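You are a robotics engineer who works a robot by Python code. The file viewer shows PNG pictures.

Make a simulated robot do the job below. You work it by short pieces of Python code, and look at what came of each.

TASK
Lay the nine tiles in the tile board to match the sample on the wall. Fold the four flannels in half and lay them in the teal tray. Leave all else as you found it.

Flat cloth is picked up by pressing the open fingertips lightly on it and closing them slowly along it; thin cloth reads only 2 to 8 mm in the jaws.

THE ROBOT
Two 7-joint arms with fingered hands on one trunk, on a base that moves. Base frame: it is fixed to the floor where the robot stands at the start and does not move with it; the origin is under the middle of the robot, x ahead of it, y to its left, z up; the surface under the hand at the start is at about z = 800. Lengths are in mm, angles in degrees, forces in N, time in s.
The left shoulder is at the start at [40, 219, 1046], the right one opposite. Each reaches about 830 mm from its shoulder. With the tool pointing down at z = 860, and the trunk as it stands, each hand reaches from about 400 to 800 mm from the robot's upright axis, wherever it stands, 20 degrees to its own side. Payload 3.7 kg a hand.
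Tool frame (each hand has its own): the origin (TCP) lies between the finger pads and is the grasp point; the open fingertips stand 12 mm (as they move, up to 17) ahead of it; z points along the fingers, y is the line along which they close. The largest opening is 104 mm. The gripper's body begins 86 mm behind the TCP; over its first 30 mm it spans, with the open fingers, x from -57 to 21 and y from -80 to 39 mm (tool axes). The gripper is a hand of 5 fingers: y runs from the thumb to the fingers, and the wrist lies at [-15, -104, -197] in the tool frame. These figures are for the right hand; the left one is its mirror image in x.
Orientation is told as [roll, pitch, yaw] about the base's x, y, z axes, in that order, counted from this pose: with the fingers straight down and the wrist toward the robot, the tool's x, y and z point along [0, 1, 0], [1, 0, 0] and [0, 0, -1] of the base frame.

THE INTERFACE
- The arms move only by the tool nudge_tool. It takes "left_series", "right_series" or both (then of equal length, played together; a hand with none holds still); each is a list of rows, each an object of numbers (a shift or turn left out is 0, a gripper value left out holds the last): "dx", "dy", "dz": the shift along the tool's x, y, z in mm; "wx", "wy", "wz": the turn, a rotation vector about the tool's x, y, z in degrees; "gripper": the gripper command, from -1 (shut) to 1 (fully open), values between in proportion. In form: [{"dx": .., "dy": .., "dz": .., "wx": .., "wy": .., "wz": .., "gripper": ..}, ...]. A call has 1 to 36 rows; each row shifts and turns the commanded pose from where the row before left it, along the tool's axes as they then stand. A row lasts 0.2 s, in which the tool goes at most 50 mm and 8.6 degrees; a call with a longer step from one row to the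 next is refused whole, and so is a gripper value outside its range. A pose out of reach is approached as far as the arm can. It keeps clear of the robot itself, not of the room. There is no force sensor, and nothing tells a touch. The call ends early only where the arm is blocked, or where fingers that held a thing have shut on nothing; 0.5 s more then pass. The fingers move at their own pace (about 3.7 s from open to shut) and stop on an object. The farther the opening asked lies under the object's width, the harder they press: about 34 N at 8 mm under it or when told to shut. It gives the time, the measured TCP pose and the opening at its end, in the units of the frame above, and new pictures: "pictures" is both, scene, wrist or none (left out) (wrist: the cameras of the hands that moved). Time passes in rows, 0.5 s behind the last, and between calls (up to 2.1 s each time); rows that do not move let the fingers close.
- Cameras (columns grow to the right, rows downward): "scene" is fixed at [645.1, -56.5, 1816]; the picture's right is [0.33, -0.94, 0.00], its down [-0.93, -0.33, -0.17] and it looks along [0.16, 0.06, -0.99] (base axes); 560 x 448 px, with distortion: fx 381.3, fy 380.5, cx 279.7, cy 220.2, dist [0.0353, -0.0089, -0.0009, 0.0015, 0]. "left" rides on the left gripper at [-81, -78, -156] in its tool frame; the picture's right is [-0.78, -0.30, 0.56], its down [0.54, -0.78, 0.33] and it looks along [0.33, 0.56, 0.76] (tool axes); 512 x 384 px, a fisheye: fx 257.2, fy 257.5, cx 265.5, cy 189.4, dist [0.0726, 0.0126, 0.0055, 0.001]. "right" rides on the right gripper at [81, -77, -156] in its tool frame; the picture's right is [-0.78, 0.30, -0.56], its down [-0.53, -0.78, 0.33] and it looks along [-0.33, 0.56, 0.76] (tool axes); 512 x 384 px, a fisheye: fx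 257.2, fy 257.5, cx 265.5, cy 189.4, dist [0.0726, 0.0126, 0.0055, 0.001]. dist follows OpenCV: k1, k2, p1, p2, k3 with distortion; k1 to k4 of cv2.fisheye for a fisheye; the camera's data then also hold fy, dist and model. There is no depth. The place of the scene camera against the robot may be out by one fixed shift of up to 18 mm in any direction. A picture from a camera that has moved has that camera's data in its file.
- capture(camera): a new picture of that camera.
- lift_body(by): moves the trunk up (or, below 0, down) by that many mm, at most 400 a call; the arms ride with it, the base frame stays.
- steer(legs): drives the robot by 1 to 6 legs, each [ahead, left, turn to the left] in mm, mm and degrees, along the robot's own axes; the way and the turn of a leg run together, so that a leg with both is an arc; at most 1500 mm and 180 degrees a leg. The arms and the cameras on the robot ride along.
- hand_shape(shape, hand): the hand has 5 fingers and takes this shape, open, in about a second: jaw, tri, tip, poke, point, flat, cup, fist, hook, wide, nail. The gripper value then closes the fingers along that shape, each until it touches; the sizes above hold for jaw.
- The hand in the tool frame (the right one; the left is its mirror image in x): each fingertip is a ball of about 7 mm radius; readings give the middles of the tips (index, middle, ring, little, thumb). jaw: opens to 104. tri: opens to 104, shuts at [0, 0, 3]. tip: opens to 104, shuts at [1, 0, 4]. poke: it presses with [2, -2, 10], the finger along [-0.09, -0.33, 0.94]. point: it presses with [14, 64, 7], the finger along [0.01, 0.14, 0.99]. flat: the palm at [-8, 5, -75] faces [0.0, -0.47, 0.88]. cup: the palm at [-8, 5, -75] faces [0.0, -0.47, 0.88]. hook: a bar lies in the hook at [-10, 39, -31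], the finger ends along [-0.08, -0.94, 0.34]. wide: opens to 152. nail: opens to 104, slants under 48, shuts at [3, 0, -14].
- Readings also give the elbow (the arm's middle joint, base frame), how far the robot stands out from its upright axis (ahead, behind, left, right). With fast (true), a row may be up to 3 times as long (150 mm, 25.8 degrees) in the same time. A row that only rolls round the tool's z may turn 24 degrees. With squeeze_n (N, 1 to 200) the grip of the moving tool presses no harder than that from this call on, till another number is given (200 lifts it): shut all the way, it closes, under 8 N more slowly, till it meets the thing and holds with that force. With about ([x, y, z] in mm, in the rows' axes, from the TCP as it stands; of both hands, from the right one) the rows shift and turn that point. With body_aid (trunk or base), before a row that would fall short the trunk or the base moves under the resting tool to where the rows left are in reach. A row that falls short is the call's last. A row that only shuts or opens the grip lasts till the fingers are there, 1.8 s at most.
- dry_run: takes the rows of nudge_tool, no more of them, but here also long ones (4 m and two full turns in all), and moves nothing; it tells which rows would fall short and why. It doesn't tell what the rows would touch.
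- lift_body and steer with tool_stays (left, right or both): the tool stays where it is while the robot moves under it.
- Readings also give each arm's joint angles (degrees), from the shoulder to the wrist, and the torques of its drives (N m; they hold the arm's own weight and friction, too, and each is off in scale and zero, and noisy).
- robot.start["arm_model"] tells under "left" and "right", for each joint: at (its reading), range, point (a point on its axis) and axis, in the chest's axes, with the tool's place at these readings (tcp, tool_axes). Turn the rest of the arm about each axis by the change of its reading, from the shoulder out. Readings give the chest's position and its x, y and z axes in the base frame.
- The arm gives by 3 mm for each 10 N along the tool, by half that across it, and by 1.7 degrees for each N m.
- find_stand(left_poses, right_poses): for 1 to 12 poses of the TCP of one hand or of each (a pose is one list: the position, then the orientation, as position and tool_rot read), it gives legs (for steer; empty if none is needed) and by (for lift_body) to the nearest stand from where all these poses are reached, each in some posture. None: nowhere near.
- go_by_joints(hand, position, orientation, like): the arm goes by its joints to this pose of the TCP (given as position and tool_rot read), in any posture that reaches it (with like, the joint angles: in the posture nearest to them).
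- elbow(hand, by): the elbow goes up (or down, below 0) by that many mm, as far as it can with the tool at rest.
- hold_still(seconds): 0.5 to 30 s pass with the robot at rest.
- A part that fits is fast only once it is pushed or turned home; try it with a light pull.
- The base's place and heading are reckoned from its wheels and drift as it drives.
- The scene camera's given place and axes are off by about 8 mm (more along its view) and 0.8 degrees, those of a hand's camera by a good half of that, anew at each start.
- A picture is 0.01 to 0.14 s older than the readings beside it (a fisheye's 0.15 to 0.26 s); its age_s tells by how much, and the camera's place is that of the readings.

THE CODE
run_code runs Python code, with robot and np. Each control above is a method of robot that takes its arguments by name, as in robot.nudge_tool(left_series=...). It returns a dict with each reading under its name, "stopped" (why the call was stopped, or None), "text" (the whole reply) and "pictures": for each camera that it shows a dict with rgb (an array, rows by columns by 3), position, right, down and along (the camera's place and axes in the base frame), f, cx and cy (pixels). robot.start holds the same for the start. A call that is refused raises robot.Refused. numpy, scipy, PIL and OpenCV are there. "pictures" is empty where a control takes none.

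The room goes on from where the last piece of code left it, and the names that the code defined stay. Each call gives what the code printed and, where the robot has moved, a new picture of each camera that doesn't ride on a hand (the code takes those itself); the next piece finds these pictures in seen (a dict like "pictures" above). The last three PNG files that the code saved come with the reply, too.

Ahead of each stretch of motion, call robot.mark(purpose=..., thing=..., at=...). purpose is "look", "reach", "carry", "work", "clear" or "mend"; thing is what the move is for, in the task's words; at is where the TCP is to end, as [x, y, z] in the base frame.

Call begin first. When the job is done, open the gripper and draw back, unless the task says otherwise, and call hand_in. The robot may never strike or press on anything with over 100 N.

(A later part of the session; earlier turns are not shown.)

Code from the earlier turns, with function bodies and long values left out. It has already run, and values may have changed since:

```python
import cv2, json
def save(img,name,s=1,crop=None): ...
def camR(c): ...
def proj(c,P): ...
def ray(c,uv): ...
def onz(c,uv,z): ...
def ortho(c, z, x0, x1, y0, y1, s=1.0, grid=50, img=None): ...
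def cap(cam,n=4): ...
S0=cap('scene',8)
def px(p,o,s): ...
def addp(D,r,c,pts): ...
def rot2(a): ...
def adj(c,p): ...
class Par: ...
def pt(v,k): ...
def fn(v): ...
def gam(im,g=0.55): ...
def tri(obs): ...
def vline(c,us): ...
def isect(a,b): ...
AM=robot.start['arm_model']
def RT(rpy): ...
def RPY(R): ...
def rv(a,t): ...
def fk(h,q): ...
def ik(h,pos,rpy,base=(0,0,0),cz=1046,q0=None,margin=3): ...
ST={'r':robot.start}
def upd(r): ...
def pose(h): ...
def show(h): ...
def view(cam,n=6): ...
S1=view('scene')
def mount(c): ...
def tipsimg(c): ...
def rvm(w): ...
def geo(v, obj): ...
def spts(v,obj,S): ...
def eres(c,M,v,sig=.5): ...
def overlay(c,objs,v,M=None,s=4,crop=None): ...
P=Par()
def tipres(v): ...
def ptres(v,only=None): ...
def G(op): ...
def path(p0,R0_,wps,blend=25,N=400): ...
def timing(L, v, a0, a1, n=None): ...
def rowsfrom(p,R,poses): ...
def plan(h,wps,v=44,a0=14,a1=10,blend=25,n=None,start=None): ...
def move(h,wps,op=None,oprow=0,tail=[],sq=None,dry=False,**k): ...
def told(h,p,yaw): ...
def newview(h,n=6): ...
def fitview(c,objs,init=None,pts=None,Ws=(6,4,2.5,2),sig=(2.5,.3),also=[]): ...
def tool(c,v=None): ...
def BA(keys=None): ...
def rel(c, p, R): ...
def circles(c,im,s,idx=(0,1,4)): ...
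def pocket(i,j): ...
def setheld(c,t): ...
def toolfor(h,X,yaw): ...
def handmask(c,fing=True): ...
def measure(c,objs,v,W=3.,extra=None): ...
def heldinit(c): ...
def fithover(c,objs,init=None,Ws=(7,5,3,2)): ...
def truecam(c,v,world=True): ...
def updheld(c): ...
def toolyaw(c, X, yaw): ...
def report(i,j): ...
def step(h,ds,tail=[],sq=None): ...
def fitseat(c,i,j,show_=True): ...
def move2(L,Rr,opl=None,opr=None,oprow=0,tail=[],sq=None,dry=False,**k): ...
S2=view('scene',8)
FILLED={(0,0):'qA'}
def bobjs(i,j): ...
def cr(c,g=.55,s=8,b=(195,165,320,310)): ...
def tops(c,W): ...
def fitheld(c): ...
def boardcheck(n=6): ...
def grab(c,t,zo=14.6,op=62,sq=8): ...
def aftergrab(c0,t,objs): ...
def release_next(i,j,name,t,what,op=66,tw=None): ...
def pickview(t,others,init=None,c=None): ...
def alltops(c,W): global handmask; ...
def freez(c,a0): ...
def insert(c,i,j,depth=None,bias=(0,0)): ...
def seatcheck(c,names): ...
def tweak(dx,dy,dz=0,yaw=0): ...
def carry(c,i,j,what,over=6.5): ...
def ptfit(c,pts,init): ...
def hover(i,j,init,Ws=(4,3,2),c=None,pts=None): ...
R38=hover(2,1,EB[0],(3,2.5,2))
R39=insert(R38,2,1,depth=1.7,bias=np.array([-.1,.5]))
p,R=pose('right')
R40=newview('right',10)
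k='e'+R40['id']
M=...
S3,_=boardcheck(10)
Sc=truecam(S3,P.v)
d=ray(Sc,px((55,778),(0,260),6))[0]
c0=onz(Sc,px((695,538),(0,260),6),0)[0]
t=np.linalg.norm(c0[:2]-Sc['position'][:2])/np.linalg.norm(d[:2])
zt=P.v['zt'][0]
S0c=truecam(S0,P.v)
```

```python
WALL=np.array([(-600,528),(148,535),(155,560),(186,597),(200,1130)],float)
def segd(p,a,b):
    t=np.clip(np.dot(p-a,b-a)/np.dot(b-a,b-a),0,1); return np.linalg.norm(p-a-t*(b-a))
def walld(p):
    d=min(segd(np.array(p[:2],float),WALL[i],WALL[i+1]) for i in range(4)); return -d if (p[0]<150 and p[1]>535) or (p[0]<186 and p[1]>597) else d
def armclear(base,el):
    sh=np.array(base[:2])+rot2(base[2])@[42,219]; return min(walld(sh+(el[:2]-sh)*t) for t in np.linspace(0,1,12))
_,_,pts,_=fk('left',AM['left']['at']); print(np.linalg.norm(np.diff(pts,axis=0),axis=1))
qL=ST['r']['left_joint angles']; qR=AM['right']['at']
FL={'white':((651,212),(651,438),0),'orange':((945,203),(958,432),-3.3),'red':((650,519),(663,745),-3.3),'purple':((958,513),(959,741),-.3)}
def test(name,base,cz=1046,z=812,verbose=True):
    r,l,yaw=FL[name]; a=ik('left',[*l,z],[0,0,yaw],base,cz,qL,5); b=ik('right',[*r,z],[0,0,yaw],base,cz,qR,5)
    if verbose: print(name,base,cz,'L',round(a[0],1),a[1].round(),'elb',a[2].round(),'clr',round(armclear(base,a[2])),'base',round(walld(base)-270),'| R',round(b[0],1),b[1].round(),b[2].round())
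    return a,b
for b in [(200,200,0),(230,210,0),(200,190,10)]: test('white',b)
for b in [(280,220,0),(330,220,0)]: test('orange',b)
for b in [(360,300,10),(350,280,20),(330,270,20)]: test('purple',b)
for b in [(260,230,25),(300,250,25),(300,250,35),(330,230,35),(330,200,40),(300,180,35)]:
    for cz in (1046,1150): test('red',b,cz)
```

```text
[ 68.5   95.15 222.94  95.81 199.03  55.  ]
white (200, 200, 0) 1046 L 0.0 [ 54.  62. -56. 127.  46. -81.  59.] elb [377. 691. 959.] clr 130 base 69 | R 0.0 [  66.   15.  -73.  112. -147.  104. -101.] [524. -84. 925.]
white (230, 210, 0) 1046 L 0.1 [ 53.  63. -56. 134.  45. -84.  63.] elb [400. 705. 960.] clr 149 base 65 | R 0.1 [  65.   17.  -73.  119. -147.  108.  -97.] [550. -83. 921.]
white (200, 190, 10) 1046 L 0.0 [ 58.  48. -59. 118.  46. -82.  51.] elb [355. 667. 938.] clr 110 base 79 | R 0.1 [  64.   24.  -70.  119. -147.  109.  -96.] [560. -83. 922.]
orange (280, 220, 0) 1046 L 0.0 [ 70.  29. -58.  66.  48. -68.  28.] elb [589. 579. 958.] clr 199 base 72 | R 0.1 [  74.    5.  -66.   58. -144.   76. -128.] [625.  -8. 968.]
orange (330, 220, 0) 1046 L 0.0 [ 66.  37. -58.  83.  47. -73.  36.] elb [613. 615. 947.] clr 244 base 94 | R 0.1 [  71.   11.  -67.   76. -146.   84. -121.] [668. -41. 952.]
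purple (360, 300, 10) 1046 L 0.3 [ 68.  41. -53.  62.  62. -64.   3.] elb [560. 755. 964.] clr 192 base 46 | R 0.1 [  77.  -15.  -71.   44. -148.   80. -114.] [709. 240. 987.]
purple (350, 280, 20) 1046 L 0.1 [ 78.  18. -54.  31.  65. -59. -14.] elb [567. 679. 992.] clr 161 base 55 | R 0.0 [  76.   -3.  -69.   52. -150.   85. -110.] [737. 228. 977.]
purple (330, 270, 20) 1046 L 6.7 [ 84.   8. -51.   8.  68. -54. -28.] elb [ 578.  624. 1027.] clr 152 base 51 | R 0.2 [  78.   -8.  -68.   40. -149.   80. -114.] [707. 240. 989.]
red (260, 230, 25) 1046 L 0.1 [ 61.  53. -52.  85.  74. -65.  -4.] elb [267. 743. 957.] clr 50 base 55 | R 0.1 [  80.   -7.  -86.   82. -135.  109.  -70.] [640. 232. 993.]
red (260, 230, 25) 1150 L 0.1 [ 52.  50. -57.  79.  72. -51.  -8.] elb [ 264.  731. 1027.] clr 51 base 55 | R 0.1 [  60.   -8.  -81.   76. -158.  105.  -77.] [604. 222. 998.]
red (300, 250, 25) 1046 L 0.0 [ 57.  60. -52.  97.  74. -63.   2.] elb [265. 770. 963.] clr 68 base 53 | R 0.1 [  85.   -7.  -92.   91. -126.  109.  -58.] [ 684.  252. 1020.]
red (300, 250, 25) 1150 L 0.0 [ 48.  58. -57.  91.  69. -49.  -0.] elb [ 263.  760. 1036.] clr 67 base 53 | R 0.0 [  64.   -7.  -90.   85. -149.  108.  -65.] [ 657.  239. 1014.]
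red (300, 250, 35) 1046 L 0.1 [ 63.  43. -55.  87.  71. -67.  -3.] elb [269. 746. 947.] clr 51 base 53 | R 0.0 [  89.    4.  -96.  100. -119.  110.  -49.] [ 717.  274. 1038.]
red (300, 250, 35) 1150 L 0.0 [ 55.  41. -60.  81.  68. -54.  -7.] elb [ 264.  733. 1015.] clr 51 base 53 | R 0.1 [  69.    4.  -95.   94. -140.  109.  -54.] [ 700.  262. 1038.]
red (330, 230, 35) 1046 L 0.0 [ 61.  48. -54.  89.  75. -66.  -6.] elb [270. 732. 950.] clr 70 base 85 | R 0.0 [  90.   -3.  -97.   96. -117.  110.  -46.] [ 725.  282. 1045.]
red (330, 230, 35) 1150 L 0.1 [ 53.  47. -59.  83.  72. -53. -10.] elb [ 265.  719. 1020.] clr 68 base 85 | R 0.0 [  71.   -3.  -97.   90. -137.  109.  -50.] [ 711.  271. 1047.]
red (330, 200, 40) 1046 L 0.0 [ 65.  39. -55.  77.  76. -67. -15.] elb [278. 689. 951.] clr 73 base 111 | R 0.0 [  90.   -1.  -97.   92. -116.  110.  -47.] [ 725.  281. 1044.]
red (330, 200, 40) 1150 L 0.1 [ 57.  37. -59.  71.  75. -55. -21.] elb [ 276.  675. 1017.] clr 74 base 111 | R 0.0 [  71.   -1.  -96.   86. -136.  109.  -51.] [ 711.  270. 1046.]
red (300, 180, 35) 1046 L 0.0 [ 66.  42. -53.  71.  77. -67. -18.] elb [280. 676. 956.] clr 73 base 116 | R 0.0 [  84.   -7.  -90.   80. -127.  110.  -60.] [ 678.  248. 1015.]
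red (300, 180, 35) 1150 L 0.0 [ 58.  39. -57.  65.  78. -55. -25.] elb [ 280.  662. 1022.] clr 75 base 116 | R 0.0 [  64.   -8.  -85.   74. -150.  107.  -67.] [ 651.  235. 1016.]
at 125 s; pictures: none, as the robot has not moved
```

```python
res=[]
for x in (300,340,380):
  for y in (140,180,220,260):
    for hd in (10,18,26,34):
        b=(x,y,hd); a,c=test('red',b,1046,verbose=False)
        if a[0]<1 and c[0]<1: res.append((round(armclear(b,a[2])),b,a[1].round(),a[2].round(),c[1].round(),c[2].round()))
for r in sorted(res,key=lambda r:-r[0])[:16]: print(*r)
for b in [(300,-60,0),(340,-60,0),(340,0,0),(340,40,-8)]:
    for x,z,pt_ in [(860,815,0),(1070,815,0),(1070,950,0),(900,990,0)]:
        a=ik('left',[x,30,z],[0,pt_,0],b,1046,qL,5);c=ik('right',[x,-196,z],[0,pt_,0],b,1046,qR,5); print(b,x,z,round(a[0],1),a[1].round(),round(c[0],1),c[1].round(),c[2].round())
```

```text
94 (300, 140, 34) [ 67.  41. -52.  61.  80. -67. -27.] [294. 637. 963.] [  81.  -15.  -86.   65. -135.  108.  -69.] [ 642.  232. 1001.]
87 (380, 180, 34) [ 58.  58. -51.  88.  83. -65. -16.] [275. 689. 962.] [  90.  -17.  -97.   81. -116.  109.  -48.] [ 720.  277. 1043.]
84 (340, 180, 34) [ 62.  51. -52.  81.  80. -66. -16.] [277. 686. 956.] [  87.  -12.  -94.   81. -121.  109.  -54.] [ 699.  261. 1031.]
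79 (380, 220, 34) [ 57.  59. -52.  97.  79. -64.  -7.] [268. 728. 961.] [  92.  -11.  -99.   93. -112.  110.  -41.] [ 743.  299. 1055.]
76 (300, 180, 26) [ 59.  57. -50.  81.  80. -64. -14.] [272. 699. 964.] [  81.  -18.  -87.   71. -134.  108.  -69.] [ 642.  232. 1001.]
76 (340, 220, 34) [ 60.  52. -53.  90.  76. -65.  -7.] [270. 726. 953.] [  90.   -6.  -97.   92. -117.  110.  -47.] [ 723.  280. 1044.]
76 (380, 260, 34) [ 56.  59. -53. 105.  75. -64.   2.] [266. 768. 959.] [  94.   -7. -100.  104. -108.  110.  -34.] [ 760.  321. 1068.]
75 (340, 220, 26) [ 54.  66. -51.  97.  80. -61.  -4.] [264. 743. 974.] [  87.  -15.  -94.   86. -122.  109.  -54.] [ 698.  261. 1030.]
74 (340, 260, 26) [ 54.  66. -52. 105.  75. -61.   5.] [264. 782. 972.] [  89.   -9.  -97.   97. -118.  110.  -48.] [ 719.  277. 1042.]
73 (300, 180, 34) [ 65.  43. -53.  72.  77. -67. -18.] [279. 679. 956.] [  84.   -8.  -90.   79. -128.  109.  -61.] [ 674.  246. 1013.]
73 (340, 260, 34) [ 59.  52. -54.  98.  72. -66.   1.] [268. 765. 950.] [  92.   -1.  -99.  103. -114.  110.  -41.] [ 742.  298. 1055.]
72 (300, 260, 18) [ 51.  73. -51. 105.  76. -58.   7.] [263. 793. 989.] [  83.  -13.  -91.   88. -129.  109.  -63.] [ 664.  242. 1011.]
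72 (340, 260, 18) [ 48.  82. -51. 111.  79. -53.   8.] [ 263.  793. 1015.] [  87.  -16.  -94.   91. -123.  109.  -55.] [ 693.  259. 1028.]
72 (380, 260, 26) [ 50.  74. -51. 112.  78. -57.   5.] [263. 782. 992.] [  92.  -14.  -98.   98. -113.  110.  -41.] [ 741.  298. 1055.]
69 (300, 220, 26) [ 58.  58. -51.  90.  77. -63.  -5.] [266. 739. 962.] [  84.  -11.  -91.   83. -128.  109.  -62.] [ 671.  245. 1014.]
66 (300, 260, 26) [ 57.  58. -52.  98.  72. -64.   4.] [266. 778. 959.] [  86.   -4.  -94.   95. -124.  109.  -56.] [ 693.  257. 1026.]
(300, -60, 0) 860 815 0.0 [ 66.  27. -64.  98.  38. -88.  59.] 0.0 [  64.   34.  -61.  101. -140.   86. -125.] [ 587. -442.  935.]
(300, -60, 0) 1070 815 16.9 [ 86. -10. -57.   7.  48. -47.  14.] 11.8 [  85.   -3.  -66.    8. -122.   49. -167.] [ 653. -245. 1027.]
(300, -60, 0) 1070 950 20.9 [ 98. -10. -55.   7.  49. -58.  12.] 16.1 [  99.   -2.  -93.    9.  -93.   59. -167.] [ 650. -248. 1095.]
(300, -60, 0) 900 990 0.0 [ 87.  20. -58.  82.  51. -98.  48.] 0.1 [  85.   26.  -55.   84. -128.   97. -136.] [ 630. -403. 1035.]
(340, -60, 0) 860 815 0.0 [ 64.  30. -64. 108.  37. -92.  64.] 0.0 [  62.   37.  -61.  111. -141.   90. -120.] [ 614. -458.  931.]
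(340, -60, 0) 1070 815 0.3 [ 78.   3. -61.  34.  43. -63.  30.] 0.2 [  77.   10.  -60.   40. -136.   63. -153.] [ 687. -316.  986.]
(340, -60, 0) 1070 950 0.2 [ 93.   0. -59.  27.  48. -72.  24.] 0.1 [  91.    7.  -57.   34. -131.   74. -158.] [ 694. -302. 1063.]
(340, -60, 0) 900 990 0.0 [  86.   23.  -57.   93.   52. -102.   54.] 0.0 [  84.   30.  -54.   95. -126.  102. -130.] [ 661. -421. 1029.]
(340, 0, 0) 860 815 0.0 [ 66.  20. -68. 103.  35. -95.  68.] 0.0 [  58.   47.  -57.  112. -137.   85. -126.] [ 580. -438.  936.]
(340, 0, 0) 1070 815 0.1 [ 82.  -9. -61.  17.  42. -58.  29.] 0.1 [  76.   16.  -58.   42. -133.   63. -158.] [ 680. -293.  982.]
(340, 0, 0) 1070 950 3.7 [ 98. -13. -58.   8.  48. -66.  22.] 0.2 [  90.   14.  -56.   37. -130.   74. -163.] [ 689. -280. 1057.]
(340, 0, 0) 900 990 0.0 [  88.   14.  -60.   87.   50. -103.   58.] 0.1 [  82.   38.  -51.   97. -123.  100. -136.] [ 638. -400. 1023.]
(340, 40, -8) 860 815 0.1 [  65.   23.  -67.  106.   34. -100.   74.] 0.0 [  61.   40.  -58.  104. -135.   81. -135.] [ 544. -404.  934.]
(340, 40, -8) 1070 815 0.2 [ 78.   3. -62.  37.  38. -67.  41.] 6.7 [  88.    5.  -99.   22.  -90.   47. -167.] [ 660. -233. 1034.]
(340, 40, -8) 1070 950 0.1 [ 92.   1. -60.  31.  44. -76.  35.] 12.5 [ 100.    6.  -96.   24.  -90.   59. -167.] [ 655. -236. 1101.]
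(340, 40, -8) 900 990 0.0 [  87.   18.  -59.   91.   49. -107.   63.] 0.0 [  83.   31.  -53.   88. -123.   95. -144.] [ 603. -369. 1027.]
at 125 s; pictures: none, as the robot has not moved
```

```python
OFF={'left':np.array([-4.0,-.4,-1.5]),'right':np.array([1.0,1.4,.9])}
def T_(h,x,y,z,yaw=0,pitch=0): return (np.array([x,y,z],float)-OFF[h],RT([0,pitch,yaw]))
Lw=[T_('left',652,433,842)]; Rw=[T_('right',645,190,880),T_('right',652,207,842)]
move2(Lw,Rw,dry=True,blend=40)
move2([T_('left',652,433,810)],[T_('right',645,190,880),T_('right',652,207,810)],dry=True)
print(robot.find_stand(left_poses=[[655,433,812,0,0,0],[655,433,990,0,0,0]],right_poses=[[651,206,810,0,0,0],[651,206,990,0,0,0]])['text'])
```

```text
8 every row is in reach
left fingertips at the last pose, as now bent (base frame): [[693.0, 424.0, 840.0], [693.0, 441.0, 841.0], [649.0, 458.0, 899.0], [648.0, 469.0, 905.0], [618.0, 433.0, 841.0]]
right fingertips at the last pose, as now bent (base frame): [[682.0, 215.0, 837.0], [682.0, 197.0, 837.0], [643.0, 181.0, 897.0], [642.0, 170.0, 903.0], [617.0, 205.0, 837.0]]
9 every row is in reach
left fingertips at the last pose, as now bent (base frame): [[693.0, 423.0, 808.0], [693.0, 440.0, 809.0], [649.0, 457.0, 867.0], [648.0, 468.0, 873.0], [618.0, 432.0, 809.0]]
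right fingertips at the last pose, as now bent (base frame): [[682.0, 215.0, 804.0], [682.0, 197.0, 804.0], [643.0, 181.0, 864.0], [642.0, 170.0, 870.0], [617.0, 205.0, 805.0]]
legs: []
by: 0.0
at 125 s; pictures: scene
```

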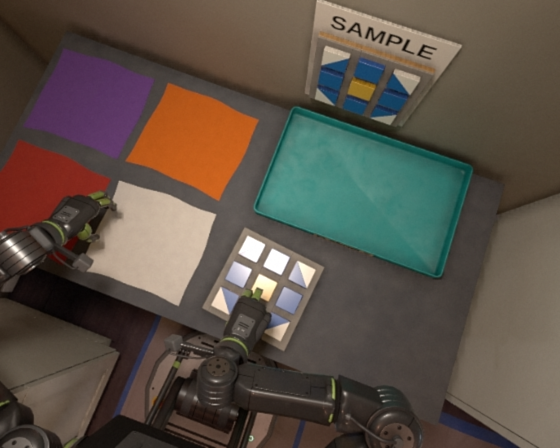

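```python
robot.mark(purpose='reach',thing='white flannel',at=[652,207,811])
move2([T_('left',652,433,835)],[T_('right',645,190,875),T_('right',652,207,835)],opl=50,opr=50,blend=40,tail=[{}]); show('left'); show('right')
def wv(h):
    c=newview(h,6); P.add('e'+c['id'],np.r_[OFF[h]-P.v['a'+h][:3],0,0,0]); return c
A=wv('left');B=wv('right')
save(np.concatenate([cv2.resize(gam(c['rgb'],.8),None,fx=1.7,fy=1.7) for c in (A,B)],1),'p.png')
o=[ortho(truecam(c,P.v),zt+1.5,480,860,60,560,1.7) for c in (A,B)]; save(np.concatenate(o,1),'s.png')
```

```text
left t 127.5 [656.2, 432.4, 837.2] [0.0, 0.0, 0.0] open 49.7 
  tips [[-8.7, 31.6, 4.3], [9.5, 32.4, 4.0], [25.2, -7.6, -54.8], [35.2, -8.0, -62.2], [0.3, -33.5, 3.4]] 
  q [52.2, 77.7, -49.2, 113.6, 63.4, -65.5, 36.3] tq [8.73, 7.13, 6.23, -0.11, -0.37, 0.48, -0.08] elb [295.0, 586.0, 1006.3]
right t 127.5 [650.0, 205.0, 833.3] [-0.2, 0.1, 0.4] open 49.5 
  tips [[9.0, 32.2, 3.9], [-9.4, 32.2, 3.7], [-25.0, -7.4, -56.4], [-35.5, -7.4, -61.8], [0.2, -33.1, 2.8]] 
  q [90.5, -6.0, -93.1, 86.1, -126.2, 88.5, -86.8] tq [15.68, 1.08, 4.7, -0.02, -0.63, 0.17, 0.07] elb [535.0, -106.1, 1048.0]
at 127 s; pictures: scene, p.png, s.png
```

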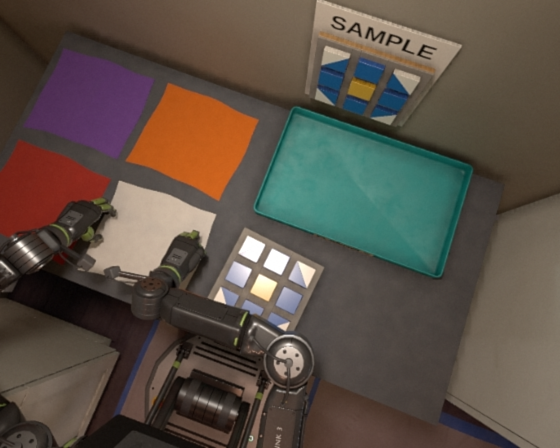

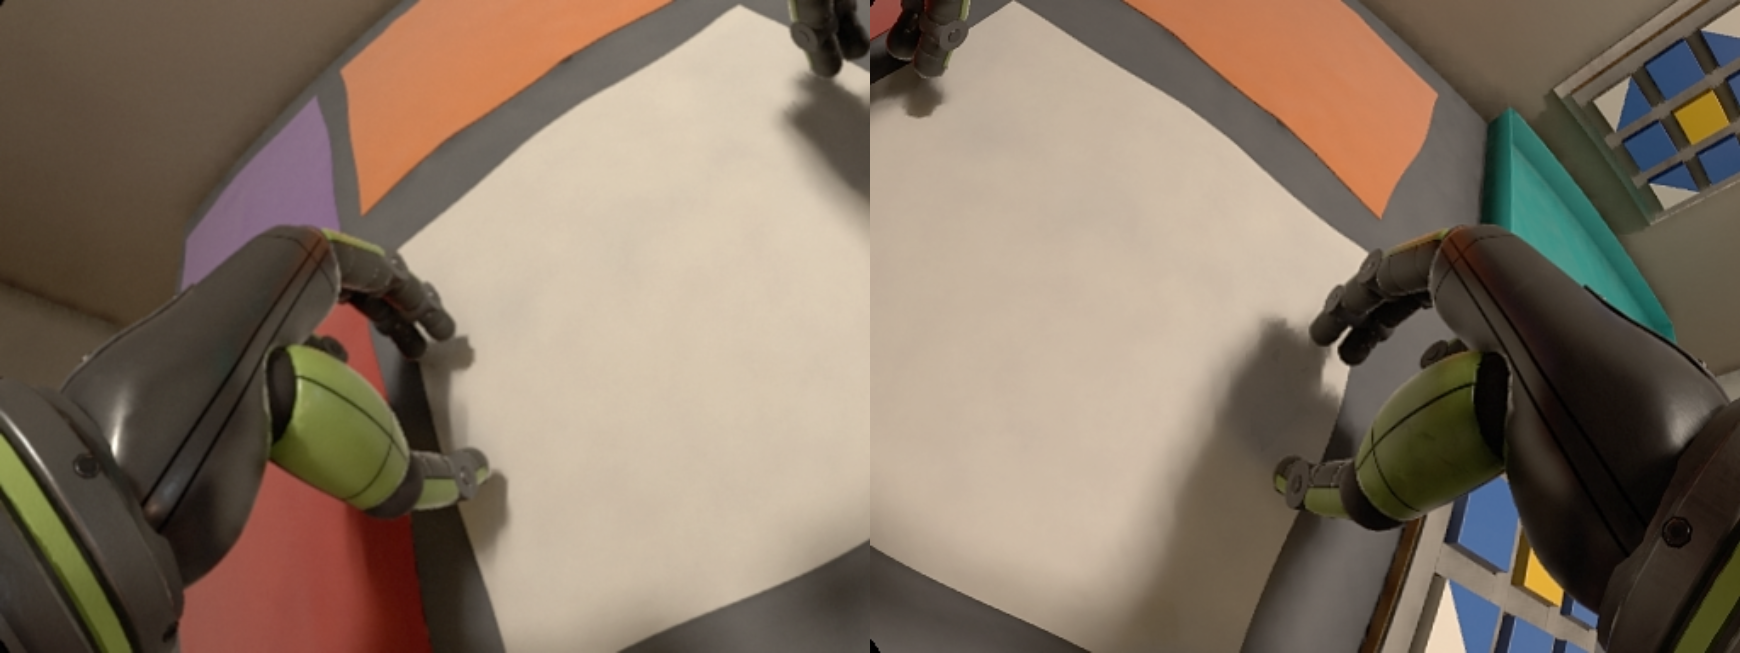

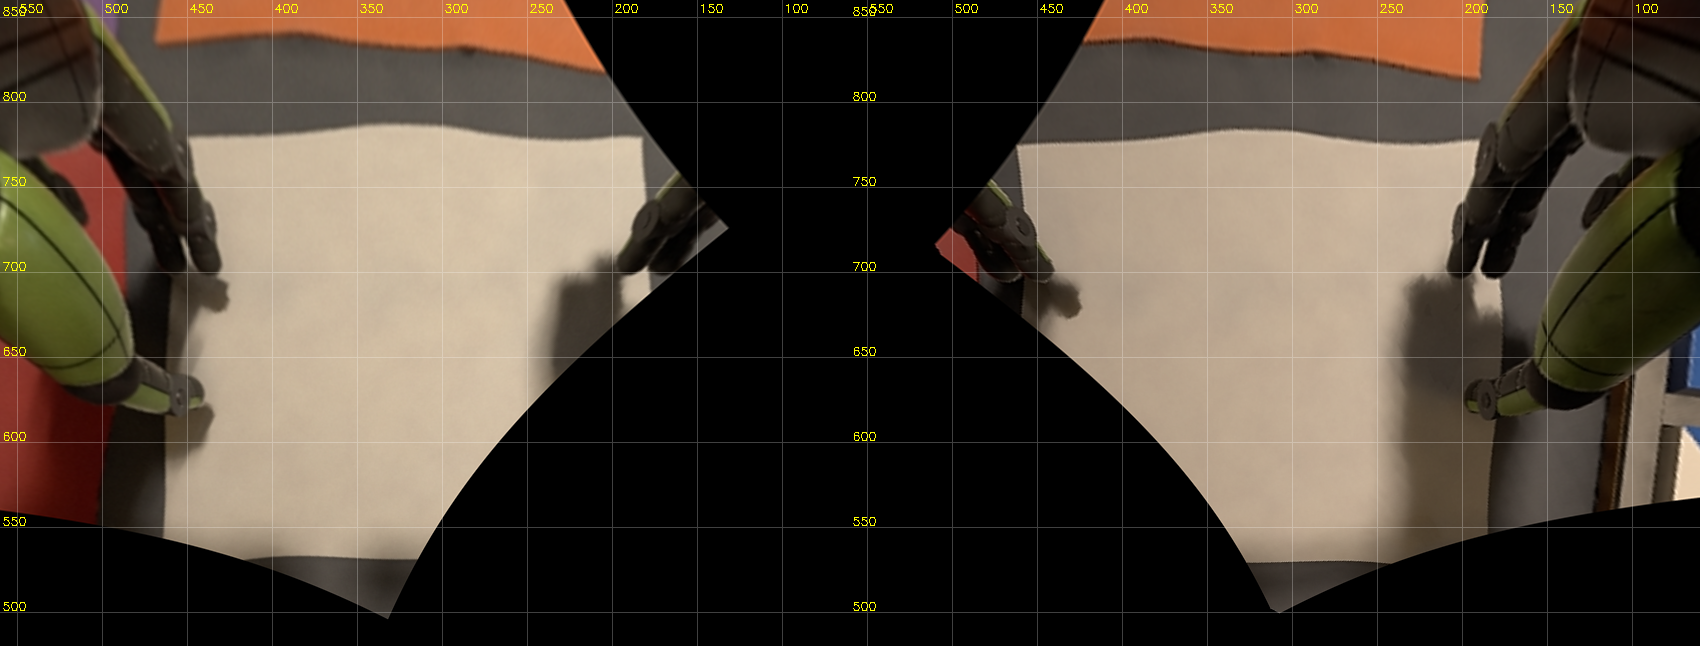

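```python
def tq(): r=ST['r']; print('L',r['left_position'],r['left_opening'],r['left_joint torques'],'| R',r['right_position'],r['right_opening'],r['right_joint torques'])
tq()
move2([([657,433,813.5],[0,0,0])],[([650.5,205.6,809.3],[0,0,0])],v=10,a0=8,a1=2.5); tq(); print(ST['r']['left_fingertips'],ST['r']['right_fingertips'])
def wrists(name='p.png',s=1.7):
    A=wv('left');B=wv('right'); save(np.concatenate([cv2.resize(gam(c['rgb'],.8),None,fx=s,fy=s,interpolation=cv2.INTER_CUBIC) for c in (A,B)],1),name); return A,B
A,B=wrists()
```

```text
L [656.2, 432.4, 837.2] 49.7 [8.73, 7.13, 6.23, -0.11, -0.37, 0.48, -0.08] | R [650.0, 205.0, 833.3] 49.5 [15.68, 1.08, 4.7, -0.02, -0.63, 0.17, 0.07]
L [657.2, 433.1, 813.9] 49.7 [6.94, 6.81, 5.3, 0.68, -0.16, 0.55, -0.05] | R [650.9, 206.0, 810.1] 49.5 [14.86, 0.7, 4.2, 0.23, -0.74, 0.14, 0.11]
[[-8.7, 31.6, 4.3], [9.5, 32.4, 4.0], [25.2, -7.6, -54.8], [35.2, -8.0, -62.2], [0.3, -33.5, 3.4]] [[9.0, 32.2, 3.9], [-9.4, 32.2, 3.7], [-25.0, -7.4, -56.4], [-35.5, -7.4, -61.8], [0.2, -33.1, 2.8]]
at 129 s; pictures: scene, p.png
```

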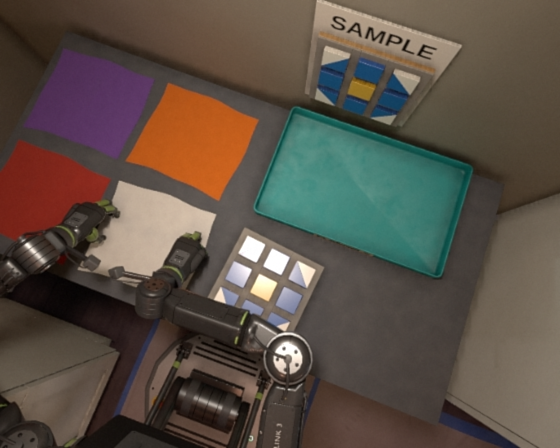

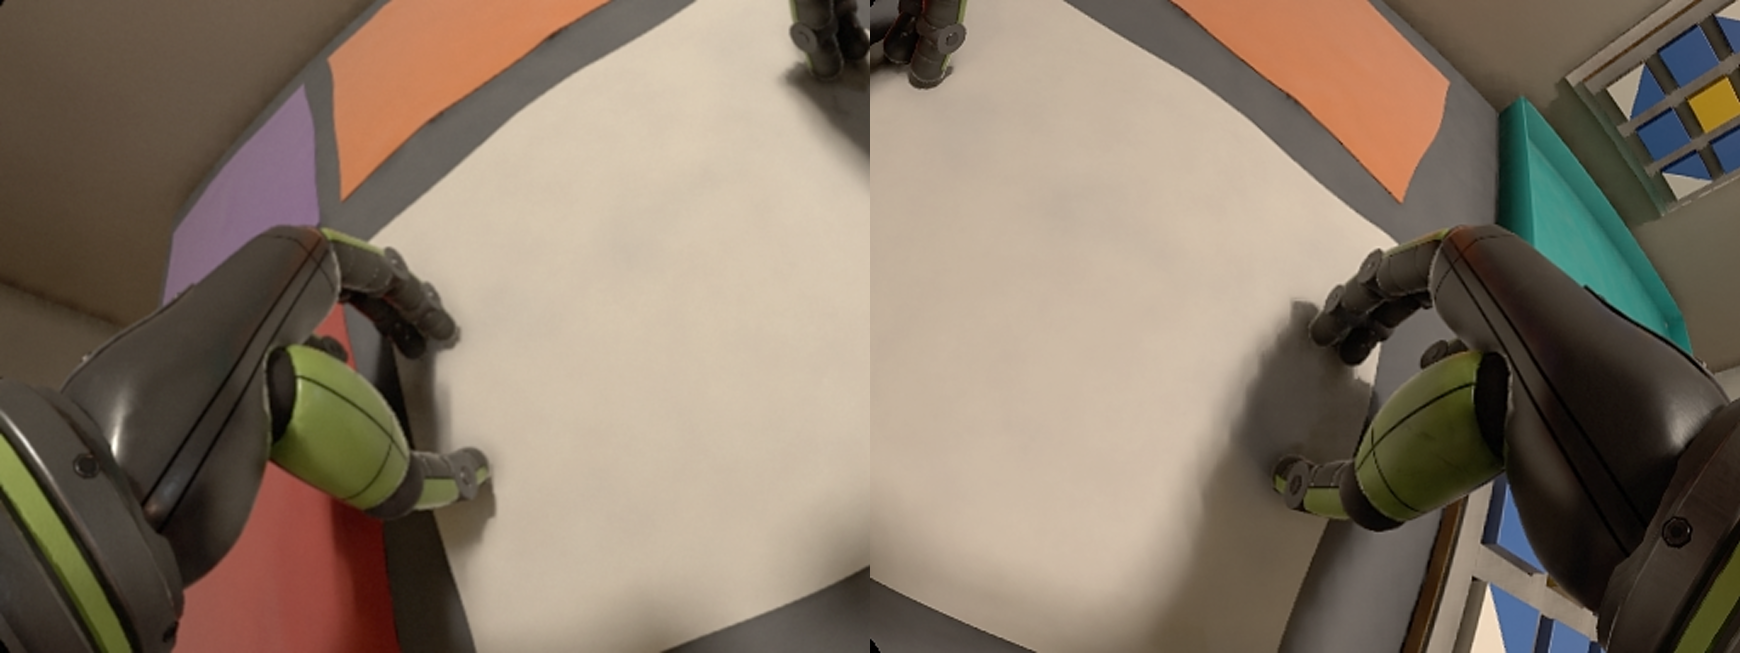

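```python
robot.mark(purpose='work',thing='white flannel: pinch its middle line',at=[651,206,810])
def closerows(dz,op0=50): return [{'dz':dz}]+[{'gripper':G(o)} for o in np.arange(op0-5,13,-5)]+[{'gripper':-1},{},{}]
upd(robot.nudge_tool(left_series=closerows(1.0),right_series=closerows(1.5),squeeze_n=20)); tq(); print(ST['r']['left_fingertips'],ST['r']['right_fingertips'])
A,B=wrists()
```

```text
L [657.0, 434.1, 813.6] 0.0 [7.28, 5.6, 4.78, 0.92, 0.07, 0.19, 0.02] | R [651.0, 206.3, 809.4] 6.2 [14.6, 0.81, 3.76, 0.64, -0.37, 0.13, 0.09]
[[-7.8, 3.4, 4.8], [9.1, 1.3, 3.1], [24.8, -6.7, -62.9], [35.8, -7.9, -69.1], [-0.2, 1.7, 2.1]] [[7.3, 9.3, 3.3], [-8.9, 8.3, 1.8], [-25.3, -3.9, -64.7], [-37.1, -6.3, -71.3], [1.5, -2.7, 0.2]]
at 136 s; pictures: scene, p.png
```

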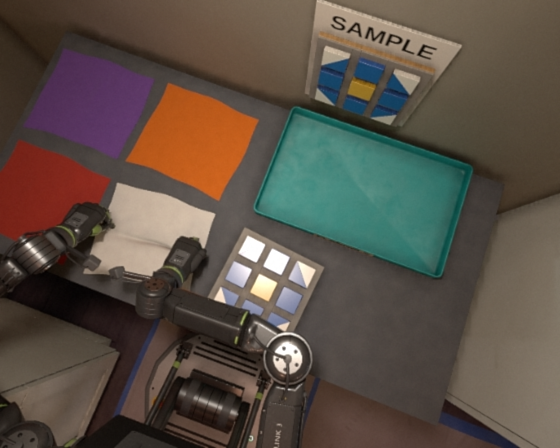

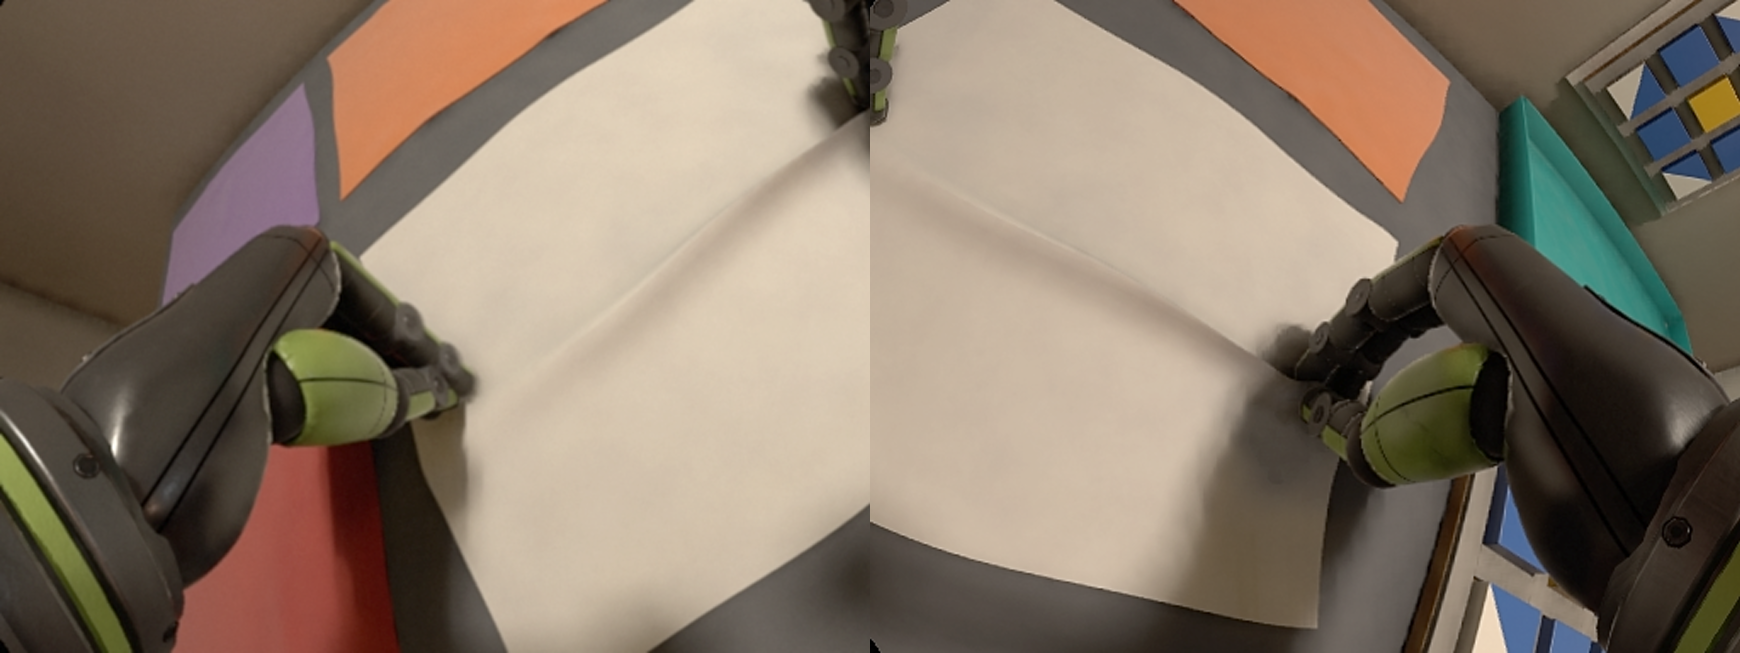

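```python
S=view('scene',8); save(ortho(truecam(S,P.v),zt+1.5,480,860,120,560,3),'s.png')
save(np.concatenate([cv2.resize(gam(c['rgb'],.8)[120:330,a:a+210],None,fx=4,fy=4,interpolation=cv2.INTER_CUBIC) for c,a in ((A,160),(B,160))],1),'p.png')
o=[ortho(truecam(c,P.v),zt+1.5,480,860,60,560,1.7) for c in (A,B)]; save(np.concatenate(o,1),'r.png')
```

```text
at 138 s; pictures: s.png, p.png, r.png
```

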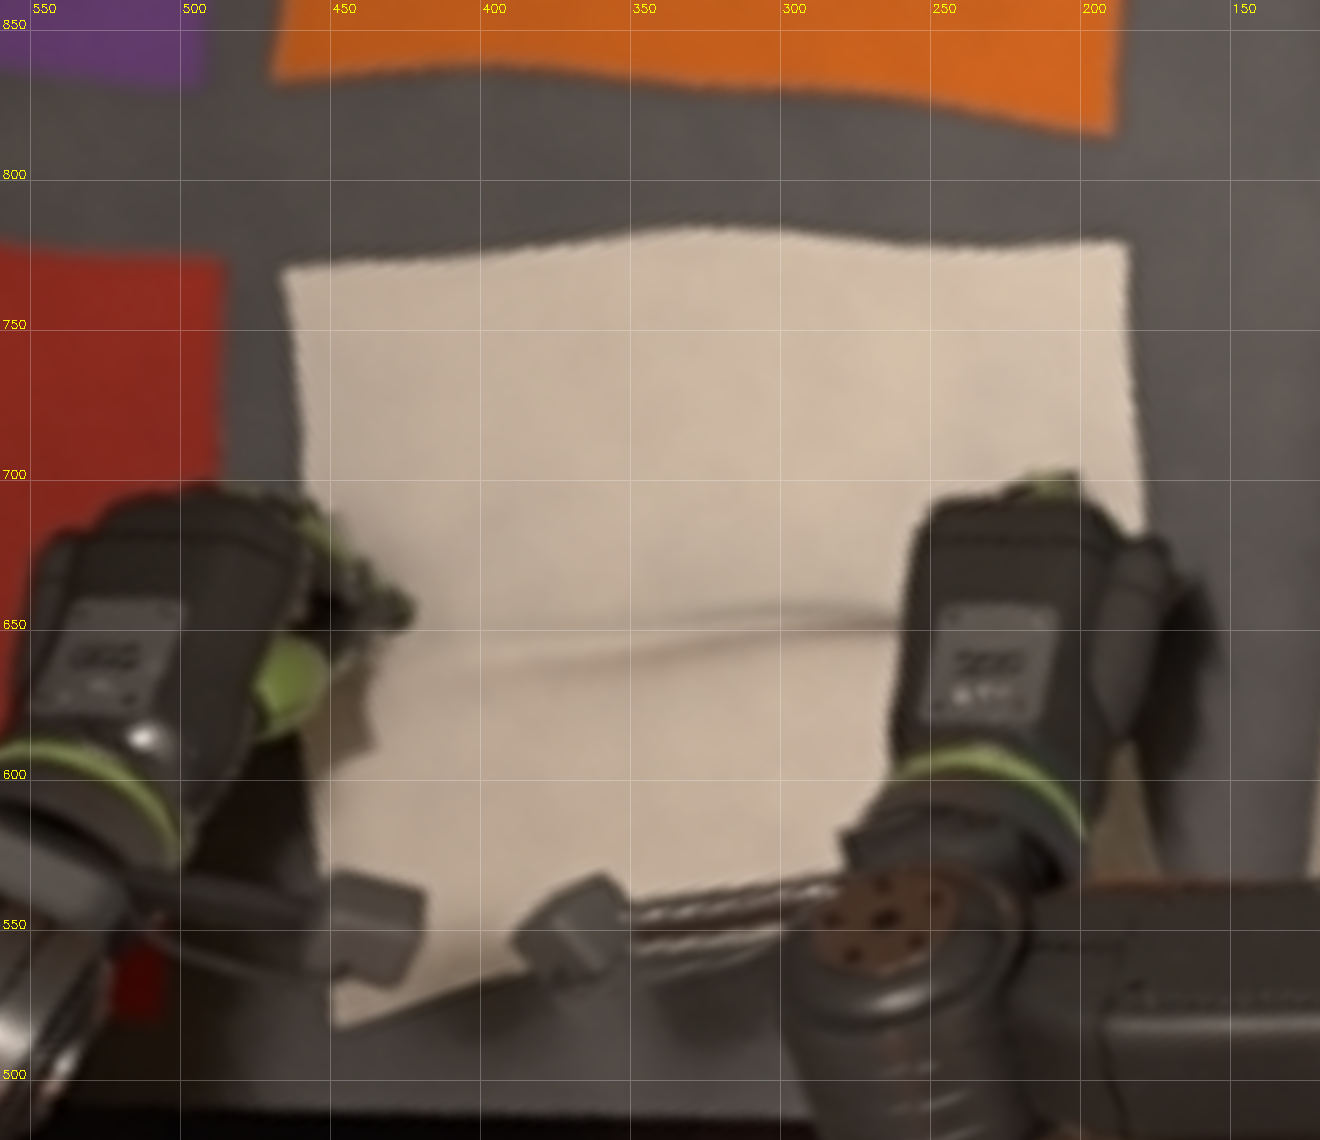

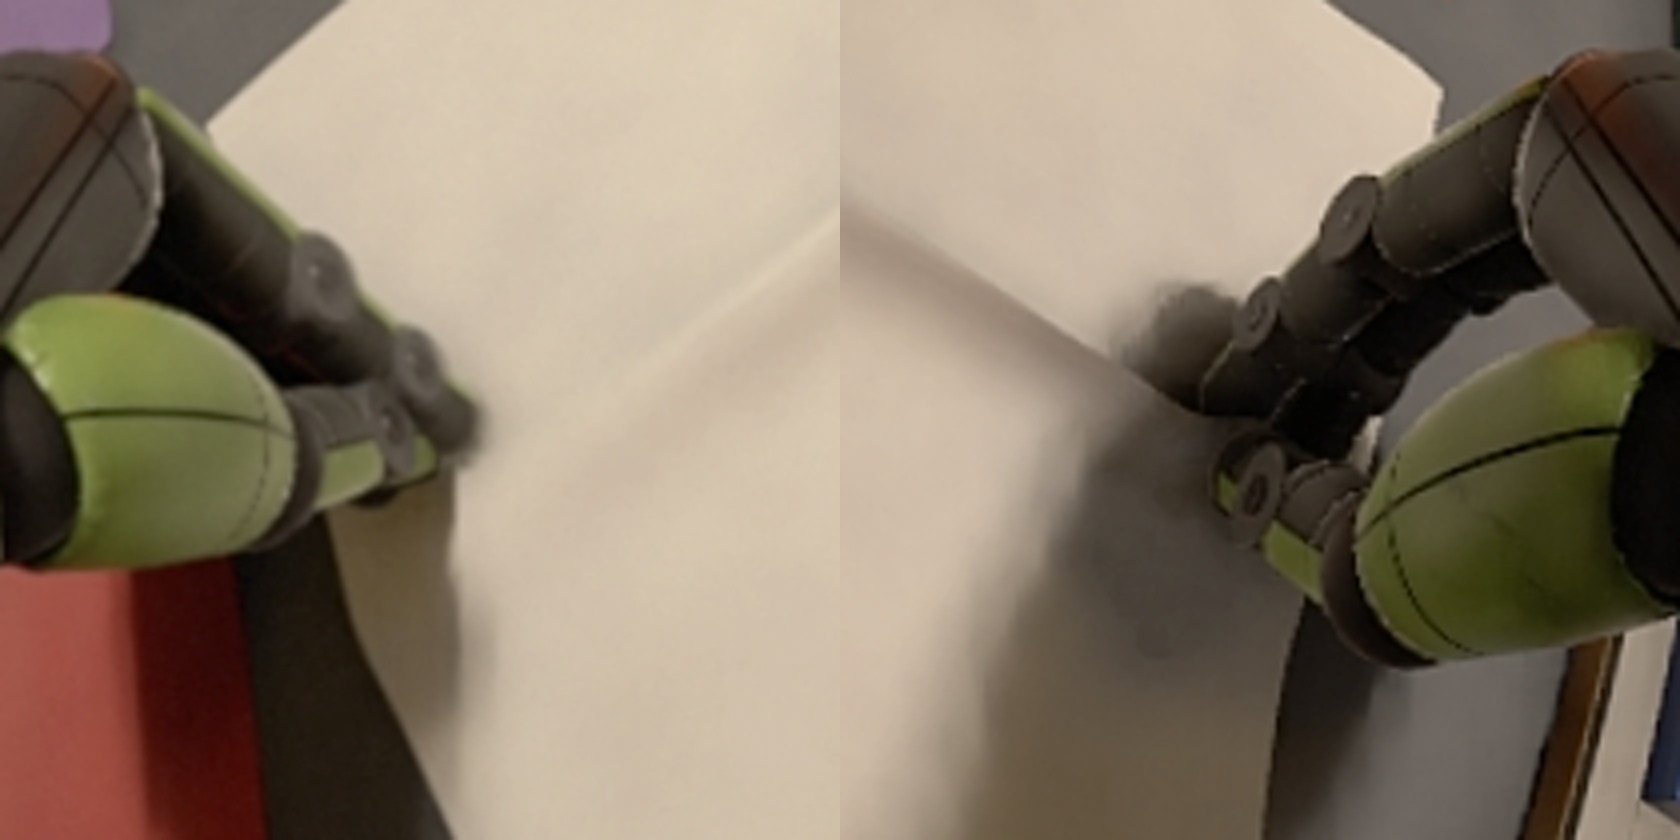

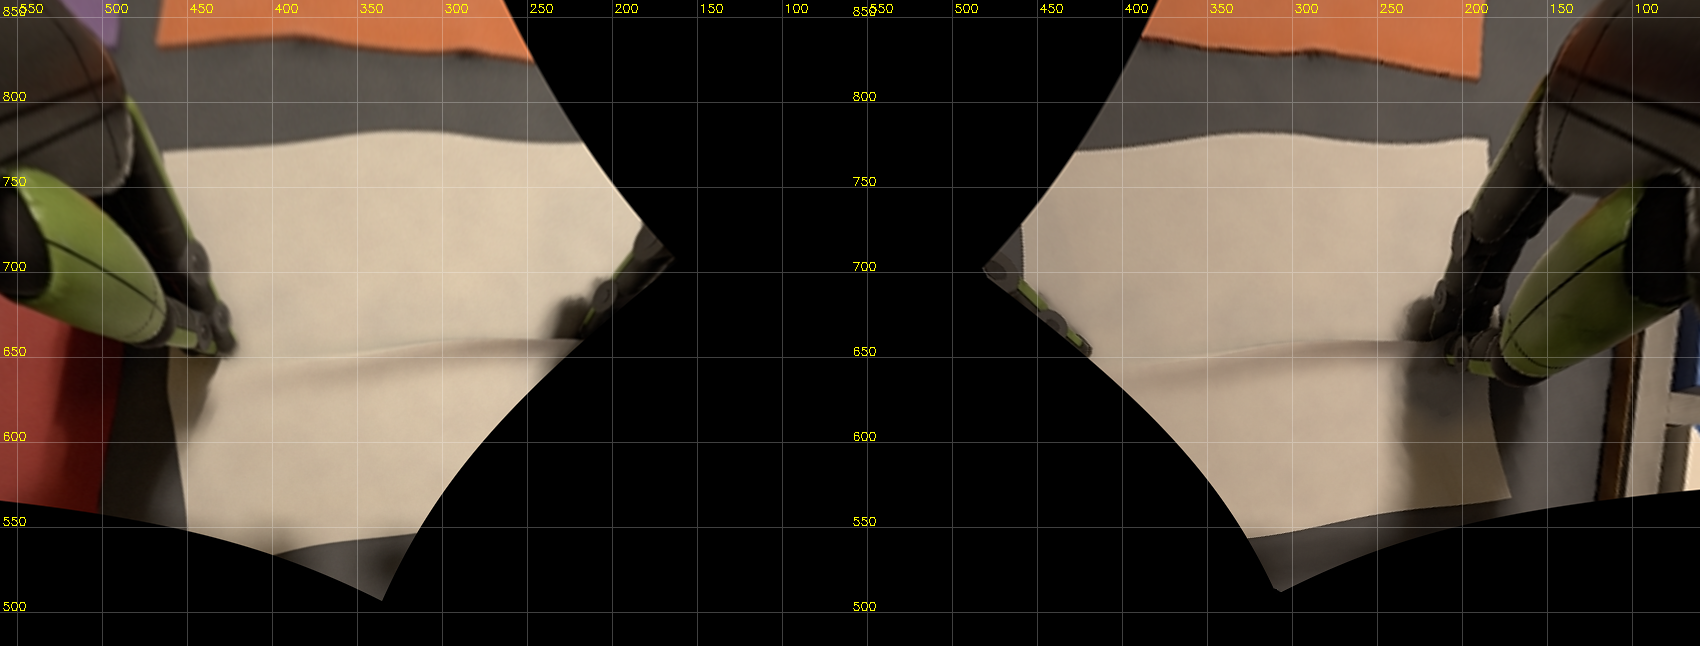

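```python
robot.mark(purpose='mend',thing='white flannel: pinch missed on the left',at=[651,206,810])
rows=[{'gripper':G(48)},{}]
upd(robot.nudge_tool(left_series=rows,right_series=rows)); tq(); print(ST['r']['left_fingertips'],ST['r']['right_fingertips'])
def look(x0=480,x1=860,y0=100,y1=560,z=None):
    z=zt+1.5 if z is None else z
    A=wv('left');B=wv('right');S=view('scene',6)
    save(np.concatenate([cv2.resize(gam(c['rgb'],.8),None,fx=1.7,fy=1.7,interpolation=cv2.INTER_CUBIC) for c in (A,B)],1),'p.png')
    s=580/(y1-y0); save(np.concatenate([ortho(truecam(c,P.v),z,x0,x1,y0,y1,s) for c in (A,S,B)],1),'s.png'); return A,B,S
A,B,S=look()
```

```text
L [656.4, 433.3, 813.7] 42.8 [6.88, 6.64, 5.17, 0.71, -0.22, 0.39, 0.04] | R [650.8, 206.1, 808.1] 32.4 [14.79, 0.81, 3.9, 0.26, -0.49, 0.22, 0.1]
[[-9.2, 29.9, 3.9], [8.7, 28.6, 2.9], [24.8, -7.3, -56.6], [35.8, -8.2, -61.8], [0.1, -28.9, 3.0]] [[7.8, 22.2, 3.3], [-9.9, 22.3, 2.1], [-24.4, -6.8, -59.7], [-35.7, -8.4, -65.3], [0.9, -14.5, 1.6]]
at 141 s; pictures: scene, p.png, s.png
```

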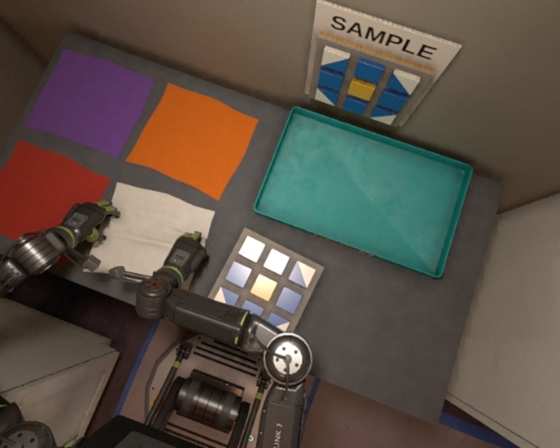

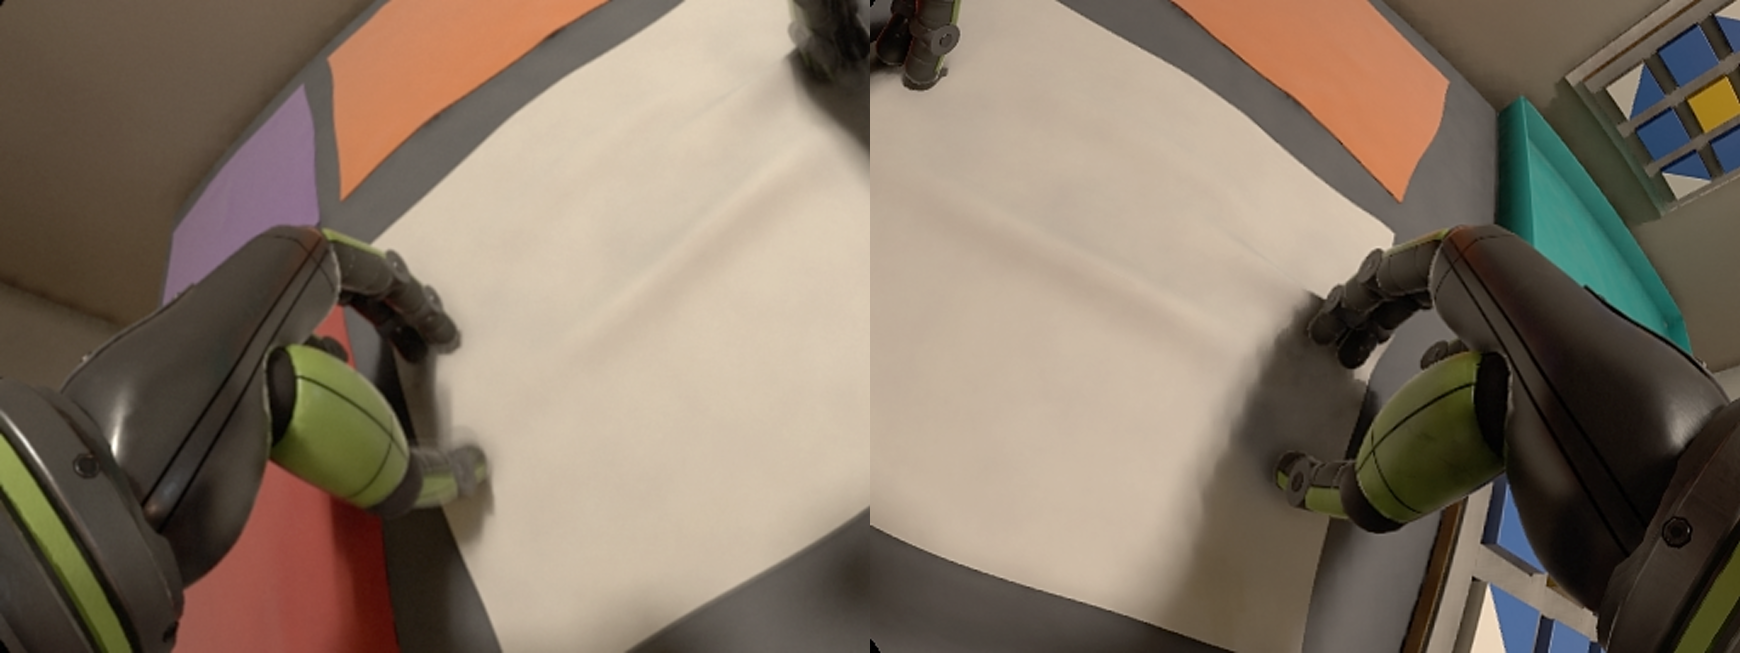

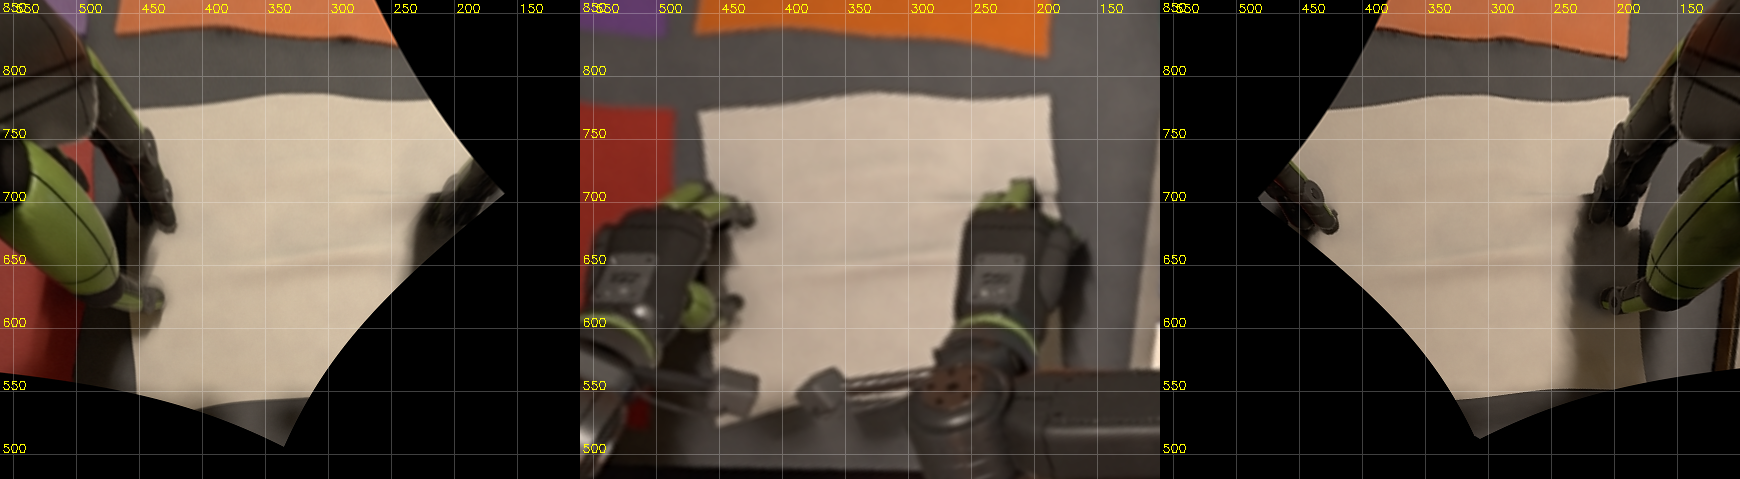

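```python
A=wv('left');B=wv('right');S=view('scene',8)
def hp(im): 
    g=im.astype(float); m=np.median(g.reshape(-1,3),0); return np.clip((g-m)*3+150,0,255).astype(np.uint8)
o=[ortho(truecam(c,P.v),zt+1.5,500,810,150,490,2.5,grid=0) for c in (B,S)]
save(np.concatenate([hp(x) for x in o],1),'s.png')
save(np.concatenate([ortho(truecam(c,P.v),zt+1.5,500,810,150,490,2.5) for c in (B,S)],1),'r.png')
print(robot.capture(camera='right').keys())
```

```text
dict_keys(['stopped', 'text', 'taken', 'pictures'])
at 141 s; pictures: s.png, r.png
```

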